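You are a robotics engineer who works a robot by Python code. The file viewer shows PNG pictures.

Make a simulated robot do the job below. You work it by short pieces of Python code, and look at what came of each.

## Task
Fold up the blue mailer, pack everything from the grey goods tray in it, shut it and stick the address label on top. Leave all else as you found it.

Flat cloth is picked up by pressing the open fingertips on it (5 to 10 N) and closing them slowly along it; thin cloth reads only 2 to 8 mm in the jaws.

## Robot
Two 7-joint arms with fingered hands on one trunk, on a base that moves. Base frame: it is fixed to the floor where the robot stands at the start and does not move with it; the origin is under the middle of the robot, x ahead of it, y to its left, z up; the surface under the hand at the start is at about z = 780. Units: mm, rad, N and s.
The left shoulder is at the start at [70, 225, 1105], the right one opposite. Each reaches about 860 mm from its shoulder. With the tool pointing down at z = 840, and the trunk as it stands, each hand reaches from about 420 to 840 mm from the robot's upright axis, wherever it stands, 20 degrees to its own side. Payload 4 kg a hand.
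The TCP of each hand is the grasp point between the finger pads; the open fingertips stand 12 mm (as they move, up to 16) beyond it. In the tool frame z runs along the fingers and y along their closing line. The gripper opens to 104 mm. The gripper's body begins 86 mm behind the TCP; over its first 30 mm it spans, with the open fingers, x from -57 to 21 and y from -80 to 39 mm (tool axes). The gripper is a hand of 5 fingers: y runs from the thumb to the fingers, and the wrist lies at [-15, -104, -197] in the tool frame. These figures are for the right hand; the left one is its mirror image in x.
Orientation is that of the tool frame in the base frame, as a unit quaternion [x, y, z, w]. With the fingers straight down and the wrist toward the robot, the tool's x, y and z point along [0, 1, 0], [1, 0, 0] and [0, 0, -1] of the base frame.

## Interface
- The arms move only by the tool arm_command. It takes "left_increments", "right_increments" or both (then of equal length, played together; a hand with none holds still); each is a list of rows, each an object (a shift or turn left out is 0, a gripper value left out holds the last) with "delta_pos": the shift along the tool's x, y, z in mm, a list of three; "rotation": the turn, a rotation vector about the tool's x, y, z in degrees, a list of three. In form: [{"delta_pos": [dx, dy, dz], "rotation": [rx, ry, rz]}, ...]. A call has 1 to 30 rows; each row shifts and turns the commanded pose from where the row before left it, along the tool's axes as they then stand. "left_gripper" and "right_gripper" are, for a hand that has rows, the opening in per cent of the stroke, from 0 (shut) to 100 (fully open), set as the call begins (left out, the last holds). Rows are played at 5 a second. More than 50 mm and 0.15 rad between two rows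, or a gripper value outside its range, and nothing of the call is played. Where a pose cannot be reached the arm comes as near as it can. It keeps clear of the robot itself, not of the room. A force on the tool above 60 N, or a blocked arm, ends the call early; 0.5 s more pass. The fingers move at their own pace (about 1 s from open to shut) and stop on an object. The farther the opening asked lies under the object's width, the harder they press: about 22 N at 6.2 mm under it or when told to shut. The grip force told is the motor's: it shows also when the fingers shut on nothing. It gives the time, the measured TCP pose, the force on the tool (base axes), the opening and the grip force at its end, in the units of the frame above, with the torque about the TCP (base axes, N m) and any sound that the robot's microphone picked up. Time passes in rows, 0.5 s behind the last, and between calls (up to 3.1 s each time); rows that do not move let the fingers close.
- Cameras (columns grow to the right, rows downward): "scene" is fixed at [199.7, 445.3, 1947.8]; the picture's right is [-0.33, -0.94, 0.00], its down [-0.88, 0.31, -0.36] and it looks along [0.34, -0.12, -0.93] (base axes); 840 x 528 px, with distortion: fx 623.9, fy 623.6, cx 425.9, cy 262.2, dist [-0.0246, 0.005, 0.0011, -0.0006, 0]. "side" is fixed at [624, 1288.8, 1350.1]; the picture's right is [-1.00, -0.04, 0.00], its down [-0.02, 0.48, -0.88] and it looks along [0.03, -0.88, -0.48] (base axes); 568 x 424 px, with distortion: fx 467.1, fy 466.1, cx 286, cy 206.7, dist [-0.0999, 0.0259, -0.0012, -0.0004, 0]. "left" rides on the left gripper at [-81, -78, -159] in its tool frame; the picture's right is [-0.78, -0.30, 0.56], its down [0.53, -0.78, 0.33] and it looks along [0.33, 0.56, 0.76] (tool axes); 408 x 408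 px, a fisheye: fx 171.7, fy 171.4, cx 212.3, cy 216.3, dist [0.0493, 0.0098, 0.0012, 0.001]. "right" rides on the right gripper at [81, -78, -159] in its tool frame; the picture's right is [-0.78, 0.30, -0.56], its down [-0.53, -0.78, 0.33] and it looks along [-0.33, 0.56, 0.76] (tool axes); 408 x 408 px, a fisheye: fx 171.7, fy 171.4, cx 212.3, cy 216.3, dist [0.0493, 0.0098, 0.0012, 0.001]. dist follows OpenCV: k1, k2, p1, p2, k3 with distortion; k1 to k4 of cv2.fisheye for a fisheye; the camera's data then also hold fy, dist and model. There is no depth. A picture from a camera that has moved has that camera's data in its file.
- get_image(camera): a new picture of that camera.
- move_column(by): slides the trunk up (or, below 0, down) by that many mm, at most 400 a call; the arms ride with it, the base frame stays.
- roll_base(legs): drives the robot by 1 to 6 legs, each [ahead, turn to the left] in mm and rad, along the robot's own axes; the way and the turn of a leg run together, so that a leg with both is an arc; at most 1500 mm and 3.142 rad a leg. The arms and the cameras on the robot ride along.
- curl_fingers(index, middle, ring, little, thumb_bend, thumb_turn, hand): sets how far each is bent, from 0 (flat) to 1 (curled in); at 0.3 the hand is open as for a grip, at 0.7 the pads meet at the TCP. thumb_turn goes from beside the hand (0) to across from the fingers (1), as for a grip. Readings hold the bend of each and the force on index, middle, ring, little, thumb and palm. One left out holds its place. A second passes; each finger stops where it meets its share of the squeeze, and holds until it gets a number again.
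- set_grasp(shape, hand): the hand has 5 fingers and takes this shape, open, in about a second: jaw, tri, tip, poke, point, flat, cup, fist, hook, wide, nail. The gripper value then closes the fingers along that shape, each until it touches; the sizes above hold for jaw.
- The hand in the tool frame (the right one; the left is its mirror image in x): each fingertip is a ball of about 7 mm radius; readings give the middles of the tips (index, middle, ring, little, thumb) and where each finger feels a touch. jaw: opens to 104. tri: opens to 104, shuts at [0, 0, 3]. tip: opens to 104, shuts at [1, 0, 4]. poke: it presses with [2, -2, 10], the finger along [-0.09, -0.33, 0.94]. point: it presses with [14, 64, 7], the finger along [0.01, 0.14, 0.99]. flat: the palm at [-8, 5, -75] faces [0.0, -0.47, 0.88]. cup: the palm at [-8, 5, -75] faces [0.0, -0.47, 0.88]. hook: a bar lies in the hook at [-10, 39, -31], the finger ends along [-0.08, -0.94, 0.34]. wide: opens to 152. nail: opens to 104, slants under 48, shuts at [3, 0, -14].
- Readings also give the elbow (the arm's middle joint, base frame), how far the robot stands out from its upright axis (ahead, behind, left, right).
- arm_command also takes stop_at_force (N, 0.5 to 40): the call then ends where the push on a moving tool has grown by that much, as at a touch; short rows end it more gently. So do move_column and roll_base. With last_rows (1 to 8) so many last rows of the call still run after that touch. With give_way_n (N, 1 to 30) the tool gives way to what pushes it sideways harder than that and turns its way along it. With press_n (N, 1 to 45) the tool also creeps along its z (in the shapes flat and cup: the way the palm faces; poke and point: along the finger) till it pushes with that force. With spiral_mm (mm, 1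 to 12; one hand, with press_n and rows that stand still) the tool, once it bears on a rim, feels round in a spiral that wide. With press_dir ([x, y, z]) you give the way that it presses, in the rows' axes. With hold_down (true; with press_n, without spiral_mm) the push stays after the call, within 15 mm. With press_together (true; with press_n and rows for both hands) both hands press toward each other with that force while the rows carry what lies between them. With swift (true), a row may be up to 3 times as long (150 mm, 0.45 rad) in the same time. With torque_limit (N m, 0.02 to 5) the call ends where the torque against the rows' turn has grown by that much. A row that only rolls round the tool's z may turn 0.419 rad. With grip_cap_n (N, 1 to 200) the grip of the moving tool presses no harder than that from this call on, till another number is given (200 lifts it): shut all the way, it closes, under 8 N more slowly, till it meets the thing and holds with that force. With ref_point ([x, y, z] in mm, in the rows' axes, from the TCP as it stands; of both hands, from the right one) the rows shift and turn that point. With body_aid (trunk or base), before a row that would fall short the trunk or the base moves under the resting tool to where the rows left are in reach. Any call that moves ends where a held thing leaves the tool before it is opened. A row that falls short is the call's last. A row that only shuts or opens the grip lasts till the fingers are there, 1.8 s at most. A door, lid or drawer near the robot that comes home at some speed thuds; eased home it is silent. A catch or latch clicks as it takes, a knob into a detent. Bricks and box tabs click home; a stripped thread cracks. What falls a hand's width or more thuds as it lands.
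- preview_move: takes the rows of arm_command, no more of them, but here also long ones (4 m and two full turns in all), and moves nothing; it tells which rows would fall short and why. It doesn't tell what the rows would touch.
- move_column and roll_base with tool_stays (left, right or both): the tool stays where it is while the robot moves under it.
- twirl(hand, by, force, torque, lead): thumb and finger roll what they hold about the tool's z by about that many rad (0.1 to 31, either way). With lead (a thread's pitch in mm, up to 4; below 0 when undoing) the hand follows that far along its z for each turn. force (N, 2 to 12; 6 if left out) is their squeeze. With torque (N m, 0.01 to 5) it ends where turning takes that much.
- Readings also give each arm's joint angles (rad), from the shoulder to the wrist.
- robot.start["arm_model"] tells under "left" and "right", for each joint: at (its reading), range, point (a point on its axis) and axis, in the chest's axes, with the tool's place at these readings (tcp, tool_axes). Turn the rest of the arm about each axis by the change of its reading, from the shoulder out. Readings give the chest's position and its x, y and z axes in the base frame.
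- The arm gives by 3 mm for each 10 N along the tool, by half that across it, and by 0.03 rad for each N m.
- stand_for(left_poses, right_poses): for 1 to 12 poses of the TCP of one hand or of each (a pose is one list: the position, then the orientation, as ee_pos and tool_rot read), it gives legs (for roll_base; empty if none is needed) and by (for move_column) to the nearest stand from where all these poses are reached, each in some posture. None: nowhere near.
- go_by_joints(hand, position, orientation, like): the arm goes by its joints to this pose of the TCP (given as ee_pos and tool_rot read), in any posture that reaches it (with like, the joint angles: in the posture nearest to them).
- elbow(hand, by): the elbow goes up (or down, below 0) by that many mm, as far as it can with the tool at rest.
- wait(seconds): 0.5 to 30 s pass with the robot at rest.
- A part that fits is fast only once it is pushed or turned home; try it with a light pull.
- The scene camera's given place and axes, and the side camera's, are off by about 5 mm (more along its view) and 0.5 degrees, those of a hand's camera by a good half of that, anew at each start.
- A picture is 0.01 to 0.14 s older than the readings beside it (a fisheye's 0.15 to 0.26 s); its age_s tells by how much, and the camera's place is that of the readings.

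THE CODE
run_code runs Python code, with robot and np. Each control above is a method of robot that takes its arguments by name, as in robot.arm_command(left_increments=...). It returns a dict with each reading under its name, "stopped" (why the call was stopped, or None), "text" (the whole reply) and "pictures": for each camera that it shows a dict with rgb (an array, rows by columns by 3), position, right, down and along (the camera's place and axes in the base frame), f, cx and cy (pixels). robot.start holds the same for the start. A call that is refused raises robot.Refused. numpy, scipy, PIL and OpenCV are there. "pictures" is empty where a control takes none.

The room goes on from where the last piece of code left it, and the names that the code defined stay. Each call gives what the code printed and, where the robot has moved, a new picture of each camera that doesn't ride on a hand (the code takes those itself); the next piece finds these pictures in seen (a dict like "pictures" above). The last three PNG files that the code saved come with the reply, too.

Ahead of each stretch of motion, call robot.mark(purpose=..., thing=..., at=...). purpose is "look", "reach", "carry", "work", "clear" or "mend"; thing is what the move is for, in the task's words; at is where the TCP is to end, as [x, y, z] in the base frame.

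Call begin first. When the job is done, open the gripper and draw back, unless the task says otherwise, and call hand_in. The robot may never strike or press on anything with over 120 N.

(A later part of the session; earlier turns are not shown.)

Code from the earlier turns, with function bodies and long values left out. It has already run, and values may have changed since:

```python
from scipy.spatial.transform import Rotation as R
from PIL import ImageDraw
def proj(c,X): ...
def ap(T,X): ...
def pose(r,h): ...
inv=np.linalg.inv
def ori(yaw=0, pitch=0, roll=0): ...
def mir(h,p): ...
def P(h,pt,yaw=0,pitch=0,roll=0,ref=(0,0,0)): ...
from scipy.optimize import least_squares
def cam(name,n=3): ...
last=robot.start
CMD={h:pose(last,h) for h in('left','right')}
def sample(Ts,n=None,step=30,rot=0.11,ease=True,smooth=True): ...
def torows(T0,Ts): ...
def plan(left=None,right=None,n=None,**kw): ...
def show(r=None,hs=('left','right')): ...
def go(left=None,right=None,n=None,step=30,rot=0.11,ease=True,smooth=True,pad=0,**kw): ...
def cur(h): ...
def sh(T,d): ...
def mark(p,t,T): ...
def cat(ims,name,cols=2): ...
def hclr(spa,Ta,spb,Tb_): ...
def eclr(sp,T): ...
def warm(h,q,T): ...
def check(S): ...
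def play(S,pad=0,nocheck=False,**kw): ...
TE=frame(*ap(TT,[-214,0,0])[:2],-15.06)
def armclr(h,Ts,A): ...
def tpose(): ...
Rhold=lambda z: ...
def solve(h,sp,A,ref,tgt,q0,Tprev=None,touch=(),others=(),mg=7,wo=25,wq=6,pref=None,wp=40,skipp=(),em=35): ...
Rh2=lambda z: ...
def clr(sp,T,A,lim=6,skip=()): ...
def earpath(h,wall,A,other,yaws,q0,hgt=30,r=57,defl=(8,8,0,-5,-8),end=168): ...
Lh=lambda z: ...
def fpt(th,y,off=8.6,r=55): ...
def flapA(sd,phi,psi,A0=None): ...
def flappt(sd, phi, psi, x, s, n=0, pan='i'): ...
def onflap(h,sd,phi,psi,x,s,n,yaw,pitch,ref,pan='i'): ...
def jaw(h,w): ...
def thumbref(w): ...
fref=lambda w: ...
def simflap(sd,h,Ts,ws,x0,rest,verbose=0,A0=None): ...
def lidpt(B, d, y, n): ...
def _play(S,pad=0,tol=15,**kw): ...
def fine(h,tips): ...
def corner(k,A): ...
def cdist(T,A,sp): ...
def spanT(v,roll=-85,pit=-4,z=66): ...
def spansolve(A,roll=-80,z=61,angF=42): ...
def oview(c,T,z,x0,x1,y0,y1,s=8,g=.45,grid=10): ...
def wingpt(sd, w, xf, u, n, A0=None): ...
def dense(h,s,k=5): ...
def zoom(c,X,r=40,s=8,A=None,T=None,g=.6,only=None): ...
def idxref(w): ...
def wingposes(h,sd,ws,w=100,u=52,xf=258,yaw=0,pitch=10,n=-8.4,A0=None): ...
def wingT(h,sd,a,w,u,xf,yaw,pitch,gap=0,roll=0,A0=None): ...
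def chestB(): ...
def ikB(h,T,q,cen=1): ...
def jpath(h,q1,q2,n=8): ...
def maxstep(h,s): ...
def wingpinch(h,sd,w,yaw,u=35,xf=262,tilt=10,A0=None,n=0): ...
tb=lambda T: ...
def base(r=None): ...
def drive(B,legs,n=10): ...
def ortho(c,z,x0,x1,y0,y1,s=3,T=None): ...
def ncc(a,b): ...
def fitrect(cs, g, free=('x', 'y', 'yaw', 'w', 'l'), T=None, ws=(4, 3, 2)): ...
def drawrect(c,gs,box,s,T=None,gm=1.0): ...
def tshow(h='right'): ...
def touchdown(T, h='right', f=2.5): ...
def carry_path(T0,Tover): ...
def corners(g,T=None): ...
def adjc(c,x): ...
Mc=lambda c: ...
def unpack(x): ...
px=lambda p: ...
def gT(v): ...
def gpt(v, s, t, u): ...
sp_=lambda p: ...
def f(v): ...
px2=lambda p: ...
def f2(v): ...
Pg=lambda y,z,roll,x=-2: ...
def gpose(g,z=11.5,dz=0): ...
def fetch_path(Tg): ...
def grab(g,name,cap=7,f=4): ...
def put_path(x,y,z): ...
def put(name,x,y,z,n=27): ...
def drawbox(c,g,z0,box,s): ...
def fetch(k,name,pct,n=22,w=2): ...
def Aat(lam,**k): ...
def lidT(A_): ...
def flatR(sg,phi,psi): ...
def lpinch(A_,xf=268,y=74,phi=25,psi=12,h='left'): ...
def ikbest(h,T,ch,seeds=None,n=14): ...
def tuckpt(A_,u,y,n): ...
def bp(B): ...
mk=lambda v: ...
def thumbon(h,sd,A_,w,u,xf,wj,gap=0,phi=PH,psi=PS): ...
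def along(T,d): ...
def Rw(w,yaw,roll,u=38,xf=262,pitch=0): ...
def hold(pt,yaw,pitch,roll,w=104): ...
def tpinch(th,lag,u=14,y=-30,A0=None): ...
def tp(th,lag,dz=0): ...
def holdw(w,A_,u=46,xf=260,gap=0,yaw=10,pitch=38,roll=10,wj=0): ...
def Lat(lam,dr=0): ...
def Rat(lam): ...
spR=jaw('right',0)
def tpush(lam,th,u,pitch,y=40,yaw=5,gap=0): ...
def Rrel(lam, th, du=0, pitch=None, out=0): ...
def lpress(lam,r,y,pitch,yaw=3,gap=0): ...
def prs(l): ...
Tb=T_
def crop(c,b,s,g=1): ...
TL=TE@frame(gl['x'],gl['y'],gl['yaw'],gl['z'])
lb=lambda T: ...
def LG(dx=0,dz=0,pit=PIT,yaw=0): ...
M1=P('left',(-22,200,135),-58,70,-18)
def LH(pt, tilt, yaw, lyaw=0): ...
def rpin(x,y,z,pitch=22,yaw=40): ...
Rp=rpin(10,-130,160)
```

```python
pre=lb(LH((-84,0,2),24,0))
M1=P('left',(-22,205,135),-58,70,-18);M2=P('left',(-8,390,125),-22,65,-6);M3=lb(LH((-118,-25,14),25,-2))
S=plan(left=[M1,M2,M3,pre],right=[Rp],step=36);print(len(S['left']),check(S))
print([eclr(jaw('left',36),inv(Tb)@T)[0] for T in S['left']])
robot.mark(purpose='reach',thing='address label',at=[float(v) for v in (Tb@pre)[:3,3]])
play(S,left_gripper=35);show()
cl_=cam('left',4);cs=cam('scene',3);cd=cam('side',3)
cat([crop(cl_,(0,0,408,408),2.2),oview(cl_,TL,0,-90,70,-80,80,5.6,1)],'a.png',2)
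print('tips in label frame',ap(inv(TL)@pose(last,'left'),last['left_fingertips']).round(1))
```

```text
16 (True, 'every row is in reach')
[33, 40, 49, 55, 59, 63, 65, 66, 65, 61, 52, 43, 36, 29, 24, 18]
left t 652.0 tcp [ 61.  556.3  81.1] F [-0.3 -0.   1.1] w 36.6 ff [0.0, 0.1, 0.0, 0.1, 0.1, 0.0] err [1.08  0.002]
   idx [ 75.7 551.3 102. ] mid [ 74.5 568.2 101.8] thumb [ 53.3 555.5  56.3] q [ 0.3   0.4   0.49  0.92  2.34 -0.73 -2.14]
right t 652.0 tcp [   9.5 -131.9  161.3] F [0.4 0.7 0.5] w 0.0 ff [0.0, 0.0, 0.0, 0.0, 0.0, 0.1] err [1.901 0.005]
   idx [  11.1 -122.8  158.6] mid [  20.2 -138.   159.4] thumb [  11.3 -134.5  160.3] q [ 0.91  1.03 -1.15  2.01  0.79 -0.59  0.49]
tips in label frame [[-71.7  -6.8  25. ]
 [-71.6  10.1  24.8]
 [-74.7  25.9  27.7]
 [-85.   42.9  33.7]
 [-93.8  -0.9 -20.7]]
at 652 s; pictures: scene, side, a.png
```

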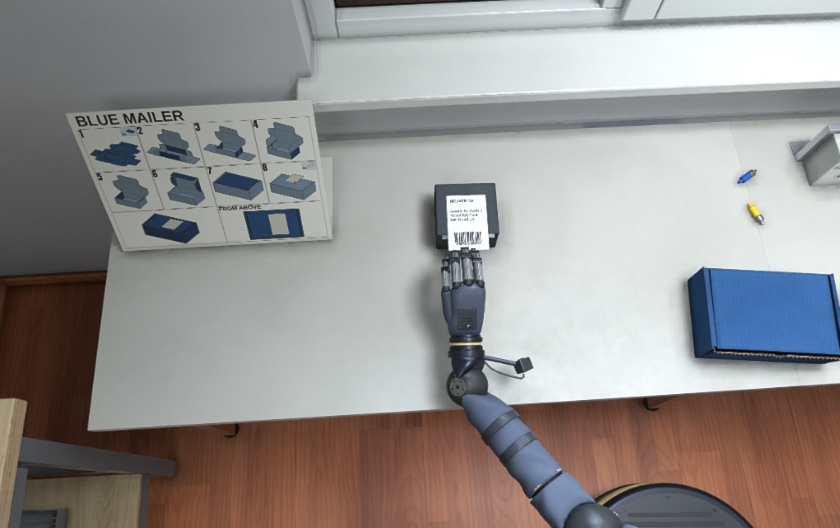

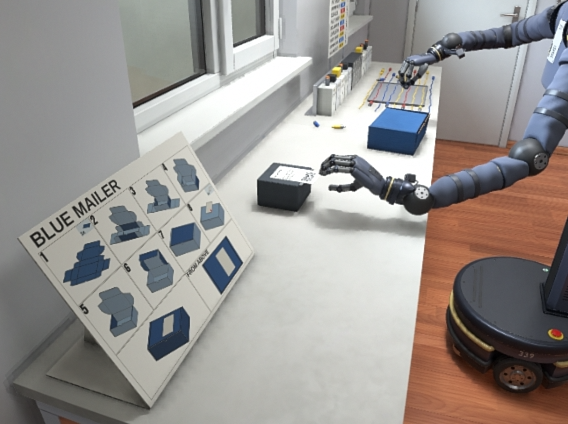

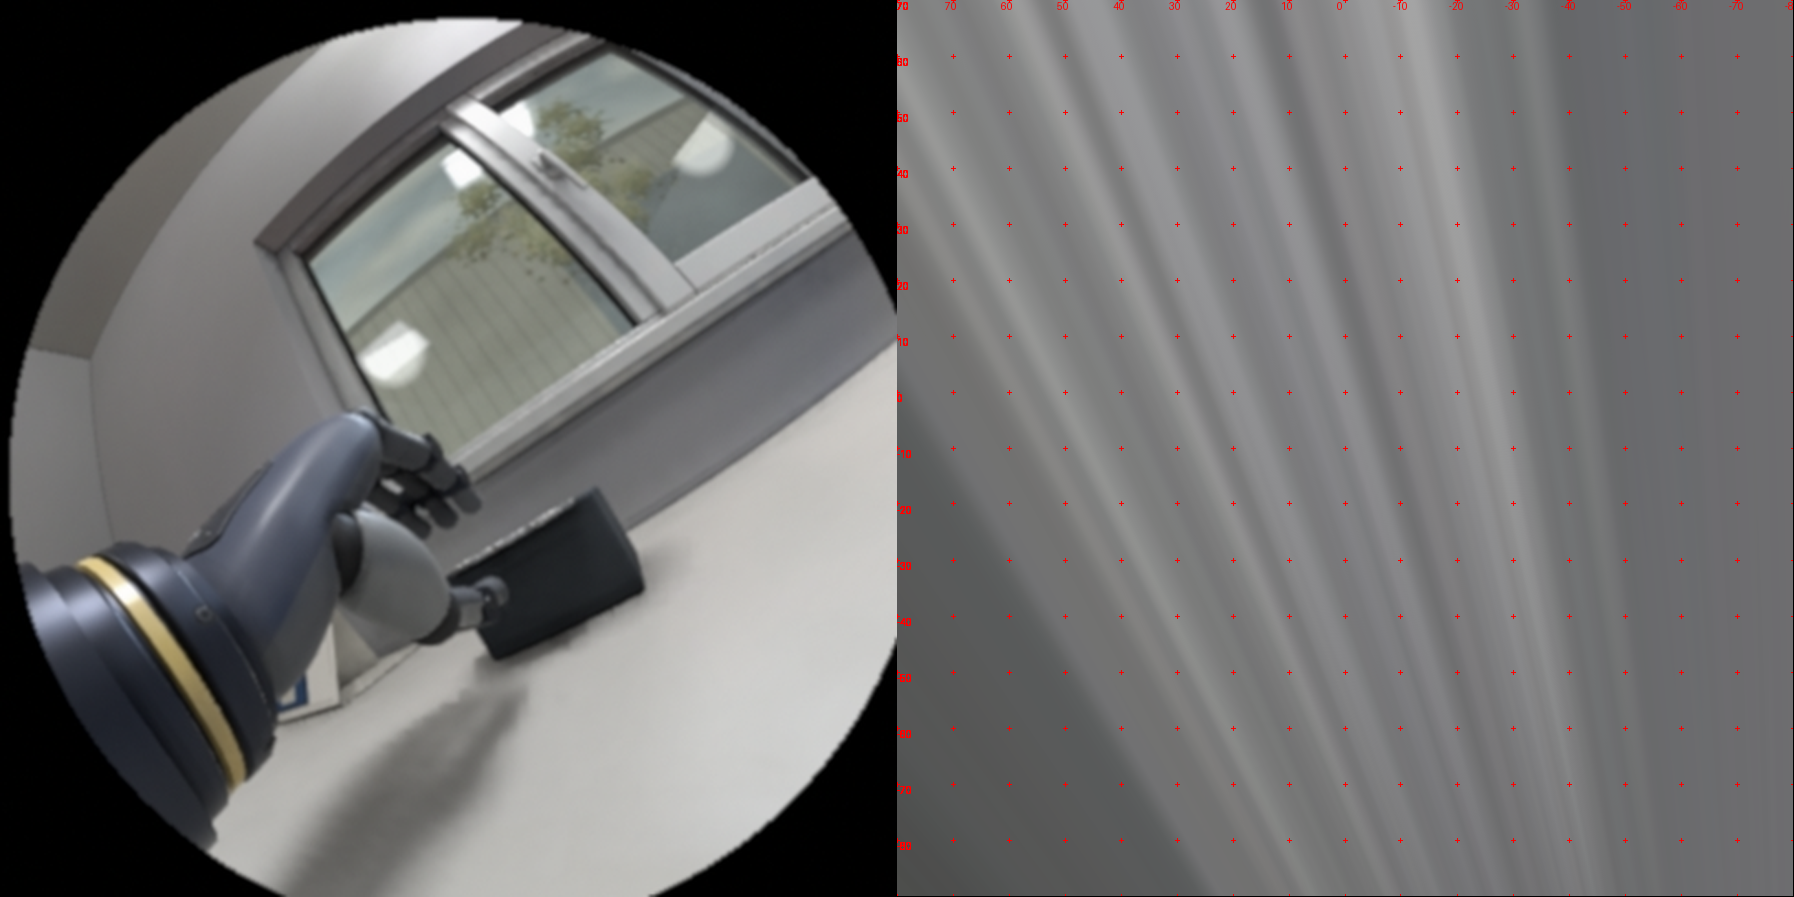

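```python
def mk(c,b,s,pts=(),polys_=(),g=1,rad=0):
    im=crop(c,b,s,g);D=ImageDraw.Draw(im);f=lambda X:(proj(c,np.array(X,float))+.5-[b[0],b[1]])*s
    for pl in polys_:
        uv=f(np.vstack([pl,pl[:1]]));D.line([tuple(u) for u in uv],fill='yellow')
    for X in pts:
        u,v=f(X);D.line([u-5,v,u+5,v],fill='red');D.line([u,v-5,u,v+5],fill='red')
    return im
lab=ap(TL,[[57.5,38,0],[57.5,-38,0],[-57.5,-38,0],[-57.5,38,0]]);tips=ap(pose(last,'left'),last['left_fingertips'])
pf=ap(TL,[[-25,59,-1],[-25,-59,-1],[-25,-59,-77],[-25,59,-77]])
cat([mk(cl_,(180,190,310,320),6.5,tips,[lab,pf],.7),mk(cl_,(180,190,310,320),6.5,g=.7),mk(cd,(265,140,365,215),8.5,tips,[lab,pf]),mk(cs,(425,200,510,285),8,tips,[lab])],'a.png',2)
```

```text
at 652 s; pictures: a.png
```

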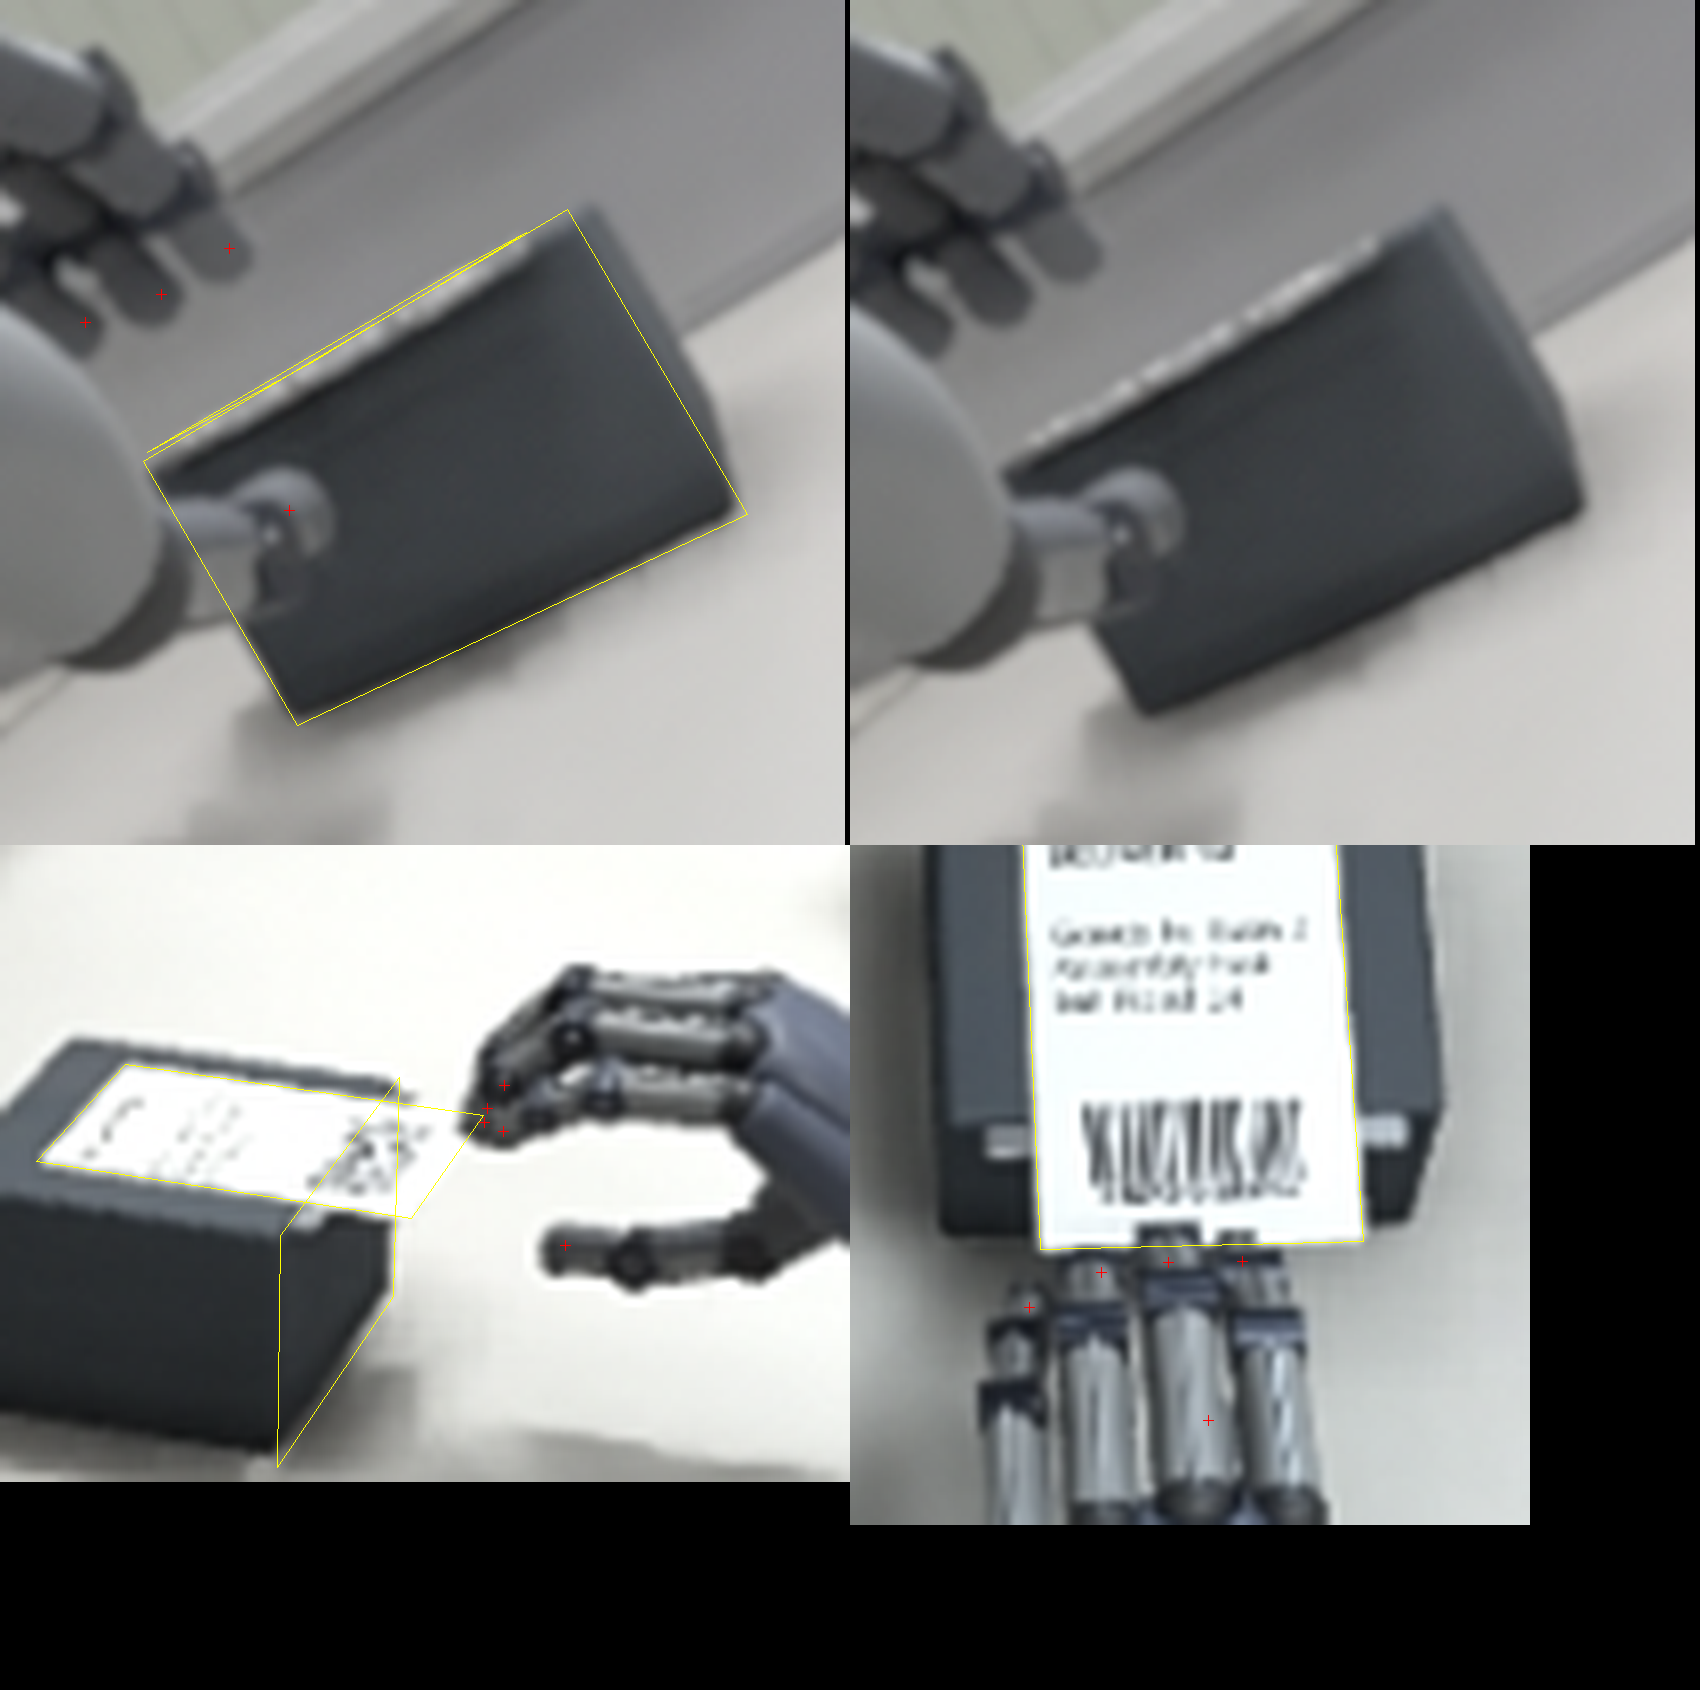

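```python
G=lb(LH((-39.5,0.5,-0.8),24,0))
mark('reach','address label',G)
go(left=[G],n=4)
play({'left':[CMD['left']]*7},left_gripper=0,grip_cap_n=11);show(hs=['left'])
print('tips in label frame',ap(inv(TL)@pose(last,'left'),last['left_fingertips']).round(1))
cl_=cam('left',3);cs=cam('scene',3);cd=cam('side',3);tips=ap(pose(last,'left'),last['left_fingertips'])
cat([mk(cl_,(170,190,320,340),5.5,tips,[lab,pf],.7),mk(cl_,(170,190,320,340),5.5,g=.7),mk(cd,(255,140,355,215),8.2,tips,[lab]),mk(cs,(420,180,515,275),7,tips,[lab])],'a.png',2)
```

```text
| left_mean force: [0.43, 0.07, 1.94]
  | left_touch: [[-5.2, 0.5, 5.2], [12.0, 0.1, 5.8], [27.1, -0.8, 3.3], -, [-0.4, -4.1, -3.2]]
  | right_mean force: [0.03, 0.11, 0.03]
left t 655.8 tcp [106.1 559.   78.9] F [1.3 0.3 5.3] w 0.0 ff [7.3, 2.0, 5.3, 0.1, 9.9, 0.0] err [2.561 0.005]
   idx [113.7 555.   81.9] mid [110.3 569.9  82.6] thumb [105.8 559.5  71.3] q [ 0.51  0.41  0.49  0.64  2.32 -0.81 -2.26]
tips in label frame [[-33.6  -6.2   4.9]
 [-35.8   9.    5.6]
 [-38.8  26.2   5.1]
 [-50.8  40.9   9.1]
 [-41.1  -1.1  -5.7]]
at 656 s; pictures: scene, side, a.png
```

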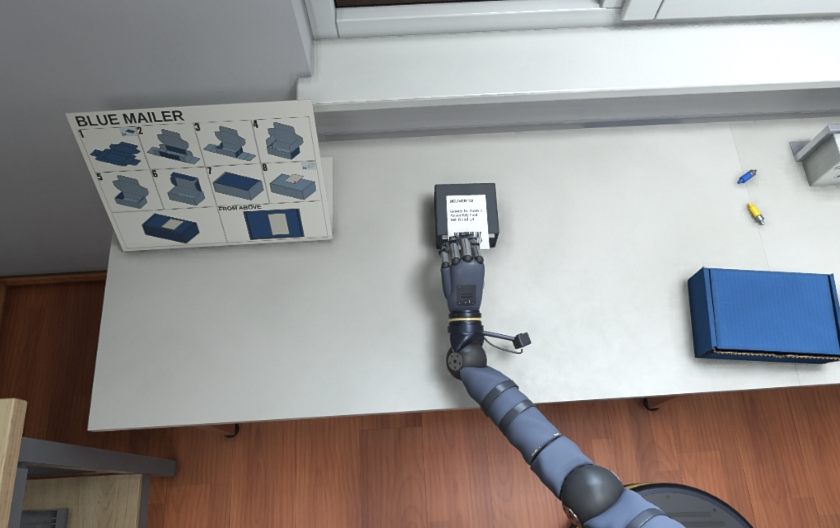

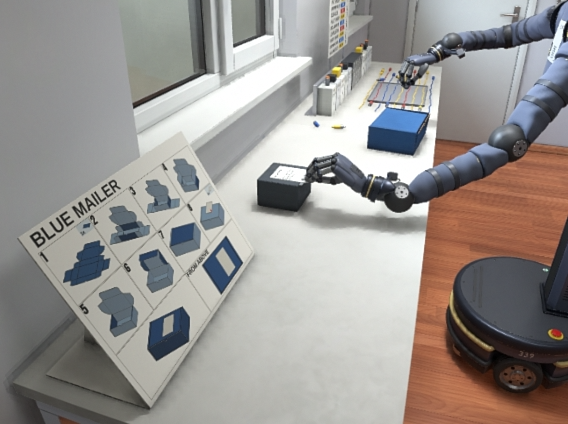

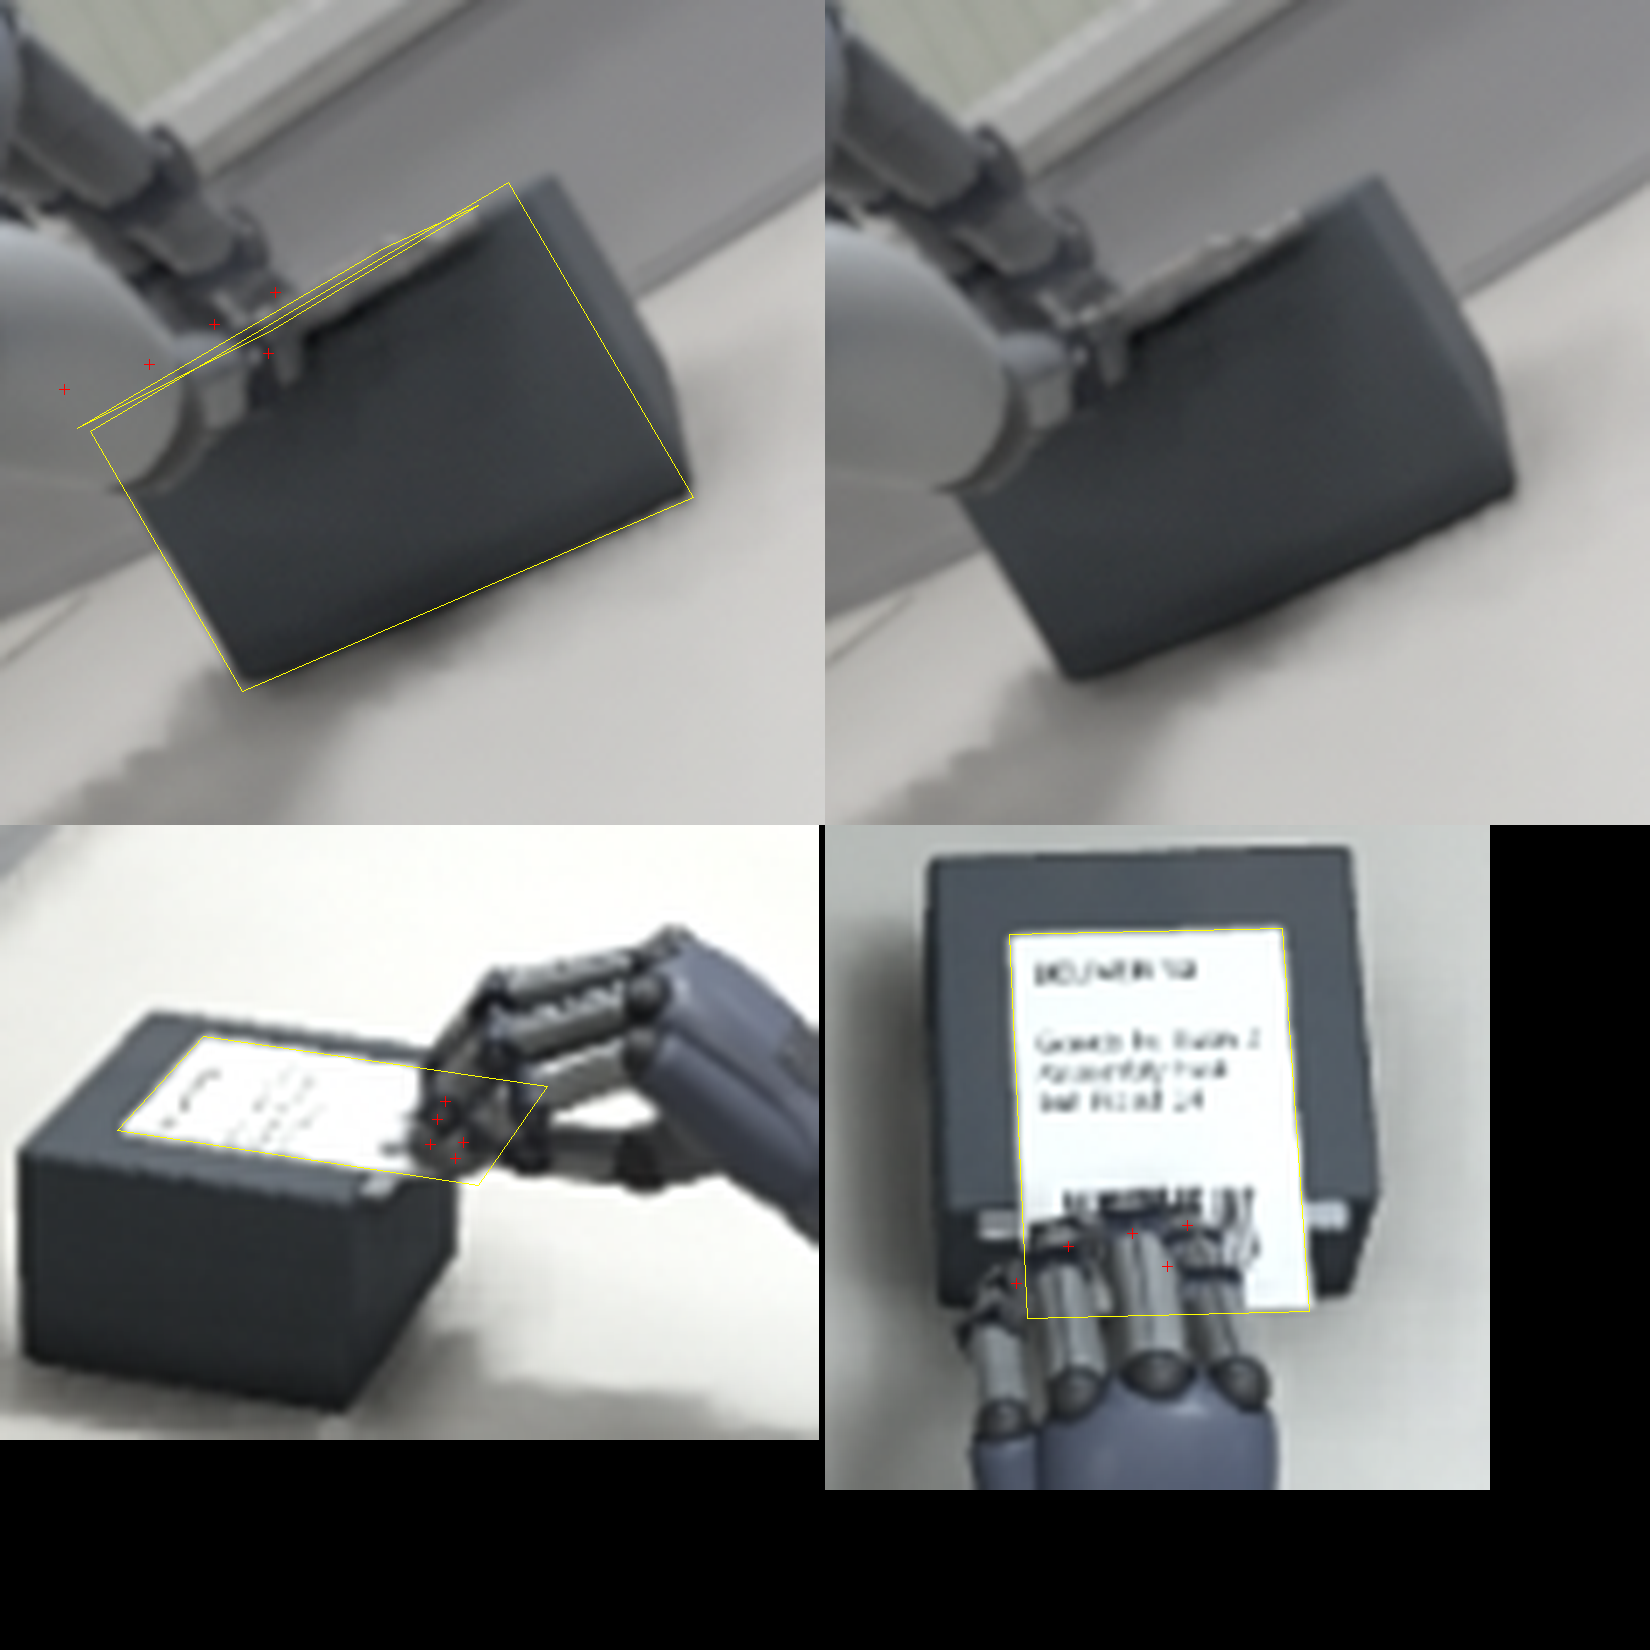

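```python
U1=lb(LH((-41,0.5,10),24,0));U2=lb(LH((-46,0.5,30),24,0));U3=lb(LH((-54,0.5,56),24,0))
mark('carry','address label',U3)
go(left=[U1,U2,U3],n=8,stop_at_force=14);show(hs=['left'])
print('tips in label frame',ap(inv(TL)@pose(last,'left'),last['left_fingertips']).round(1))
cl_=cam('left',2);cs=cam('scene',2);cd=cam('side',2);tips=ap(pose(last,'left'),last['left_fingertips'])
cat([mk(cl_,(150,170,330,350),4.5,g=.7),mk(cd,(250,125,360,215),7.4,tips,[lab]),mk(cs,(420,175,520,275),7,tips,[lab])],'a.png',2)
```

```text
| left_touch: [[-4.2, -2.4, 3.3], [12.3, 0.0, 2.6], -, -, [-0.7, -1.9, 2.8]]
left t 658.8 tcp [ 92.6 558.9 132.7] F [ 0.5 -0.4 -0.4] w 0.0 ff [7.5, 2.5, 0.0, 0.1, 9.8, 0.0] err [3.782 0.004]
   idx [ 98.  553.1 133. ] mid [ 96.8 569.9 136.3] thumb [ 92.3 559.4 125.1] q [ 0.35  0.45  0.4   1.    2.31 -0.6  -2.02]
tips in label frame [[-49.4  -6.8  56. ]
 [-49.2  10.   59.3]
 [-56.3  26.5  54.3]
 [-64.3  42.   62.7]
 [-54.5  -0.1  48.1]]
at 659 s; pictures: scene, side, a.png
```

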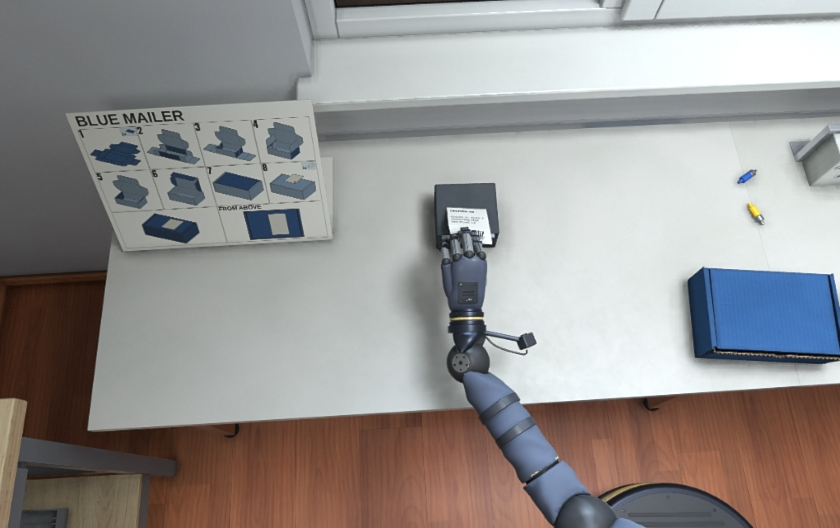

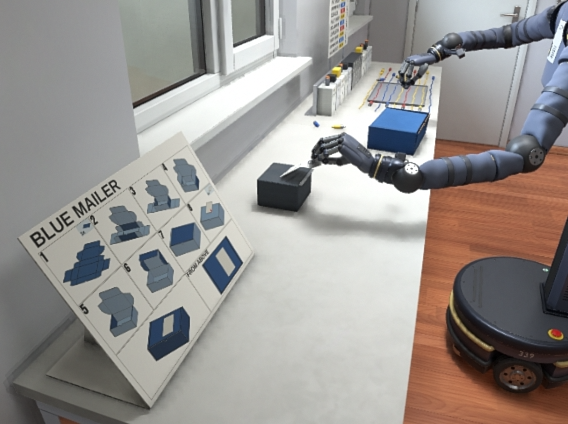

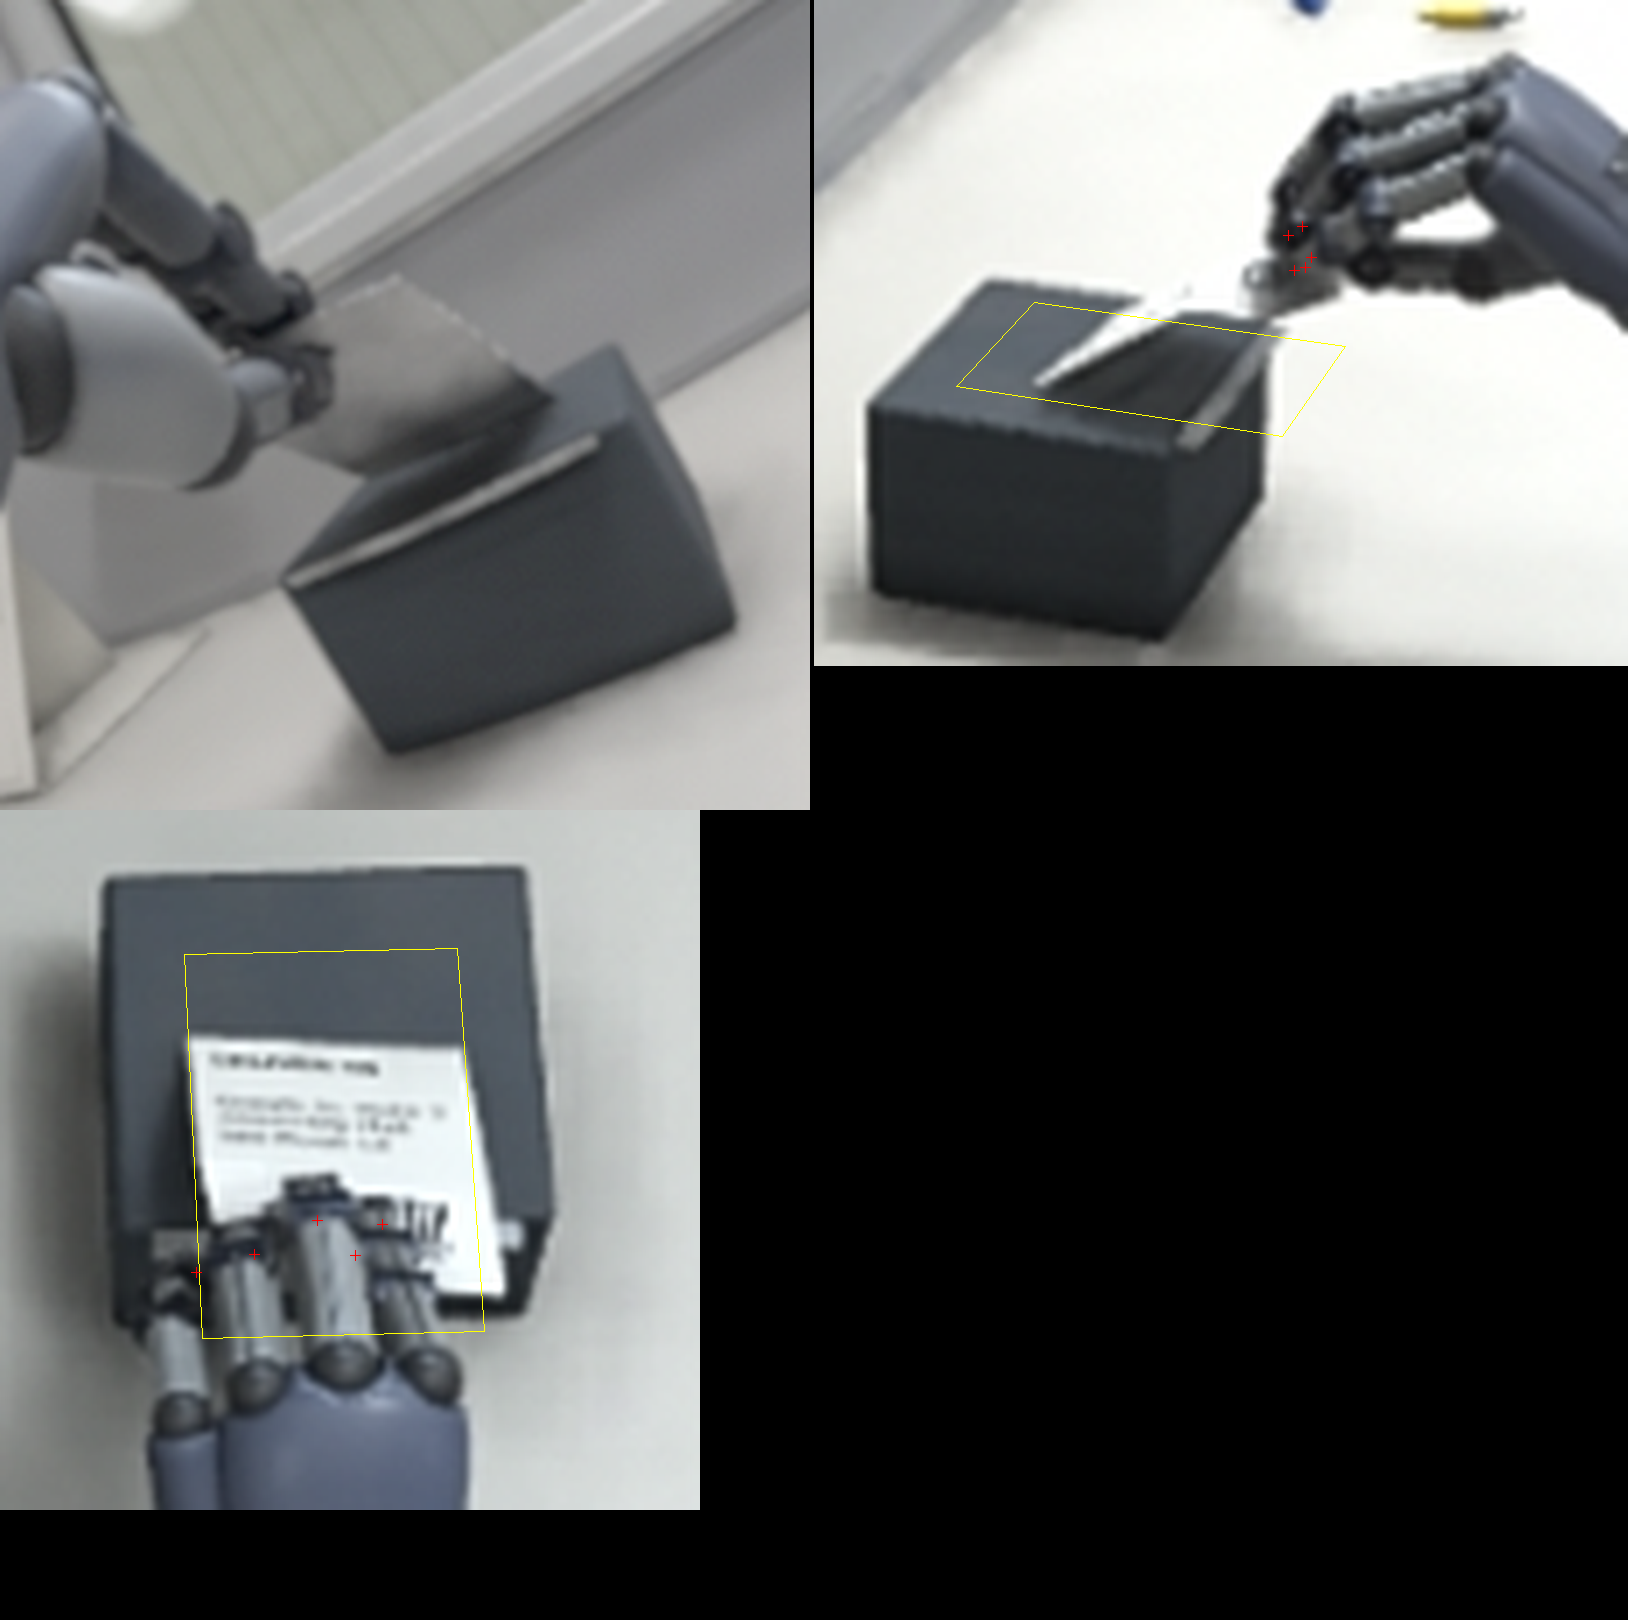

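```python
LC=np.array([[57,38,0],[57,-38,0],[-57,-38,0],[-57,38,0.]])  # far-left, far-right, near-right, near-left
def se3(x):
    M=np.eye(4);M[:3,:3]=R.from_rotvec(np.radians(x[3:])).as_matrix();M[:3,3]=x[:3];return M
def fitcorn(obs,T0):
    f=lambda x:np.concatenate([proj(c,ap(T0@se3(x),LC[i]))-np.array(uv)+.5 for c,i,uv in obs]+[x*.01])
    o=least_squares(f,np.zeros(6));print('res',o.fun[:-6].round(1));return T0@se3(o.x)
obs=[(cs,0,(446.6,207.3)),(cs,1,(486,208.9)),(cs,2,(492,244.4)),(cl_,2,(238.2,231.1)),(cl_,1,(273.6,258.4)),(cl_,0,(231.3,276.2)),(cd,0,(279.9,176.9))]
TLn=fitcorn(obs,TL@se3(np.array([-20,0,30,0,30,0.])))
print(ap(inv(TL)@TLn,LC).round(1),R.from_matrix((inv(TL)@TLn)[:3,:3]).as_euler('ZYX',degrees=True).round(1))
HL=inv(pose(last,'left'))@TLn
print('tips on label',ap(inv(TLn)@pose(last,'left'),last['left_fingertips']).round(1))
l2=ap(TLn,LC)
cat([mk(cl_,(150,170,330,350),4.5,(),[l2],g=.7),mk(cd,(250,125,360,215),7.4,(),[l2]),mk(cs,(420,175,520,275),7,(),[l2])],'a.png',2)
```

```text
res [-0.2  0.2 -0.4  0.3  0.1  0.1  0.  -0.   0.1 -0.3  0.2 -0.3 -0.3  0.3]
[[ 29.7  39.3   5.1]
 [ 26.6 -36.4  -0.4]
 [-71.2 -36.7  58.2]
 [-68.2  39.1  63.6]] [ 0.1 30.9  4.8]
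tips on label [[-37.2  -7.5   6.9]
 [-38.6   9.5   8.4]
 [-42.1  25.3  -0.8]
 [-53.2  41.    1. ]
 [-37.5  -1.6  -3.1]]
at 659 s; pictures: a.png
```

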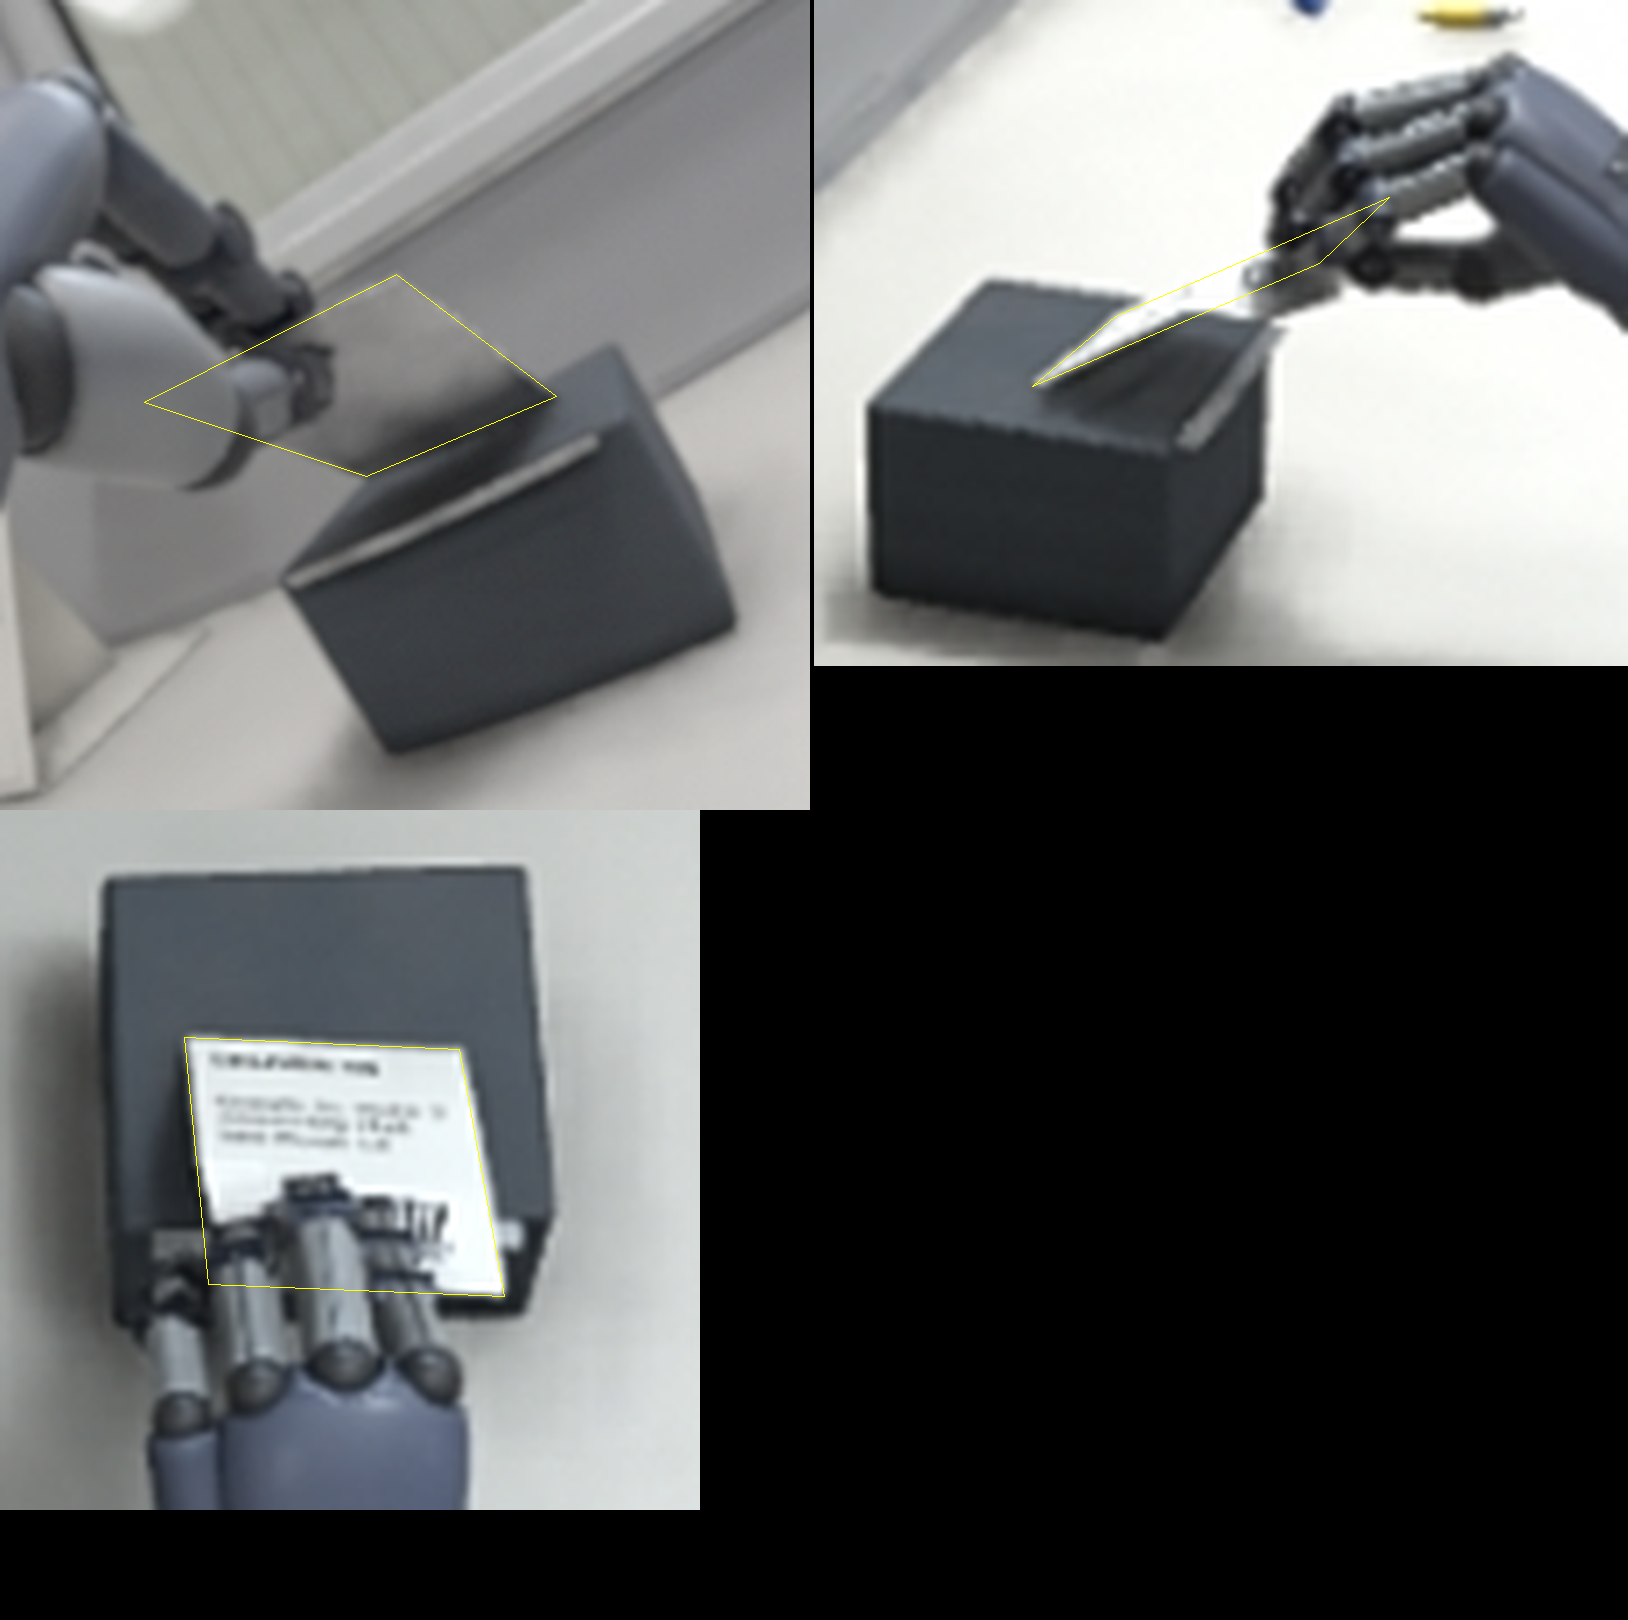

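```python
cl_=cam('left',6);cs=cam('scene',8);cd=cam('side',10)
def mk2(c,b,s,g=1):
    im=mk(c,b,s,(),[l2],g);D=ImageDraw.Draw(im)
    for X,col in zip(tips,('red','lime','cyan','magenta','orange')):
        u,v=(proj(c,X)+.5-[b[0],b[1]])*s;r_=7/np.linalg.norm(X-c['position'])*c['f']*s;D.ellipse([u-r_,v-r_,u+r_,v+r_],outline=col,width=2)
    return im
cat([crop(cd,(290,135,345,180),15,.7),mk2(cd,(290,135,345,180),15,.7),crop(cl_,(185,215,255,280),11.5,.6),mk2(cl_,(185,215,255,280),11.5,.6)],'a.png',2)
print(last['text'][:1500])
```

```text
time: 658.8
left_ee_pos: [584.4, 221.8, 912.7]
left_tool_rot: [0.676, 0.497, 0.321, 0.438]
left_ft_force: [0.3, -0.6, -0.4]
left_wrist_torque: [0.01, -0.02, -0.03]
left_width: 0.0
left_finger_force: 10.9
left_shape: jaw
left_bend: [0.7, 0.71, 0.72, 0.72, 0.71, 1.0]
left_finger forces: [7.5, 2.5, 0.0, 0.1, 9.8, 0.0]
left_fingertips: [[-6.2, 2.3, 4.3], [10.6, 5.4, 3.2], [27.1, -2.0, -1.2], [42.6, 2.4, -11.9], [0.5, -7.0, 2.9]]
left_touch: [[-4.2, -2.4, 3.3], [12.3, 0.0, 2.6], -, -, [-0.7, -1.9, 2.8]]
left_joint angles: [0.353, 0.452, 0.4, 1.0, 2.311, -0.597, -2.018]
left_elbow: [76.5, 231.4, 934.0]
right_ee_pos: [247.4, -387.1, 941.5]
right_tool_rot: [0.578, 0.794, 0.152, 0.112]
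right_ft_force: [0.0, -1.0, -0.2]
right_wrist_torque: [-0.04, 0.01, 0.03]
right_width: 0.0
right_finger_force: 12.0
right_shape: jaw
right_bend: [0.69, 0.71, 0.71, 0.71, 0.71, 1.0]
right_finger forces: [0.1, 0.0, 0.0, 0.1, 0.0, 0.0]
right_fingertips: [[5.9, 5.6, 5.1], [-11.6, 3.3, 3.4], [-27.9, 4.3, -0.6], [-42.7, 5.1, -13.0], [-3.2, -0.6, 0.8]]
right_joint angles: [0.909, 1.033, -1.148, 2.014, 0.792, -0.593, 0.49]
right_elbow: [-177.8, -609.3, 1100.1]
left joints allow a turn about the tool's z of: [2.094, -5.76]
trunk travel left (down, up): [-698.0, 242.0]
robot x, y, heading: [-228.5, -64.0, -0.34]
stands out: [686.0, 270.0, 599.0, 574.0]
chest position: [-224.5, -63.0, 1202.7]
chest axes: [[0.9446, -0.3281, -0.0001], [0.3281, 0.9446, 0.0], [0.0001, 0.0, 1.0]]
at 659 s; pictures: a.png
```

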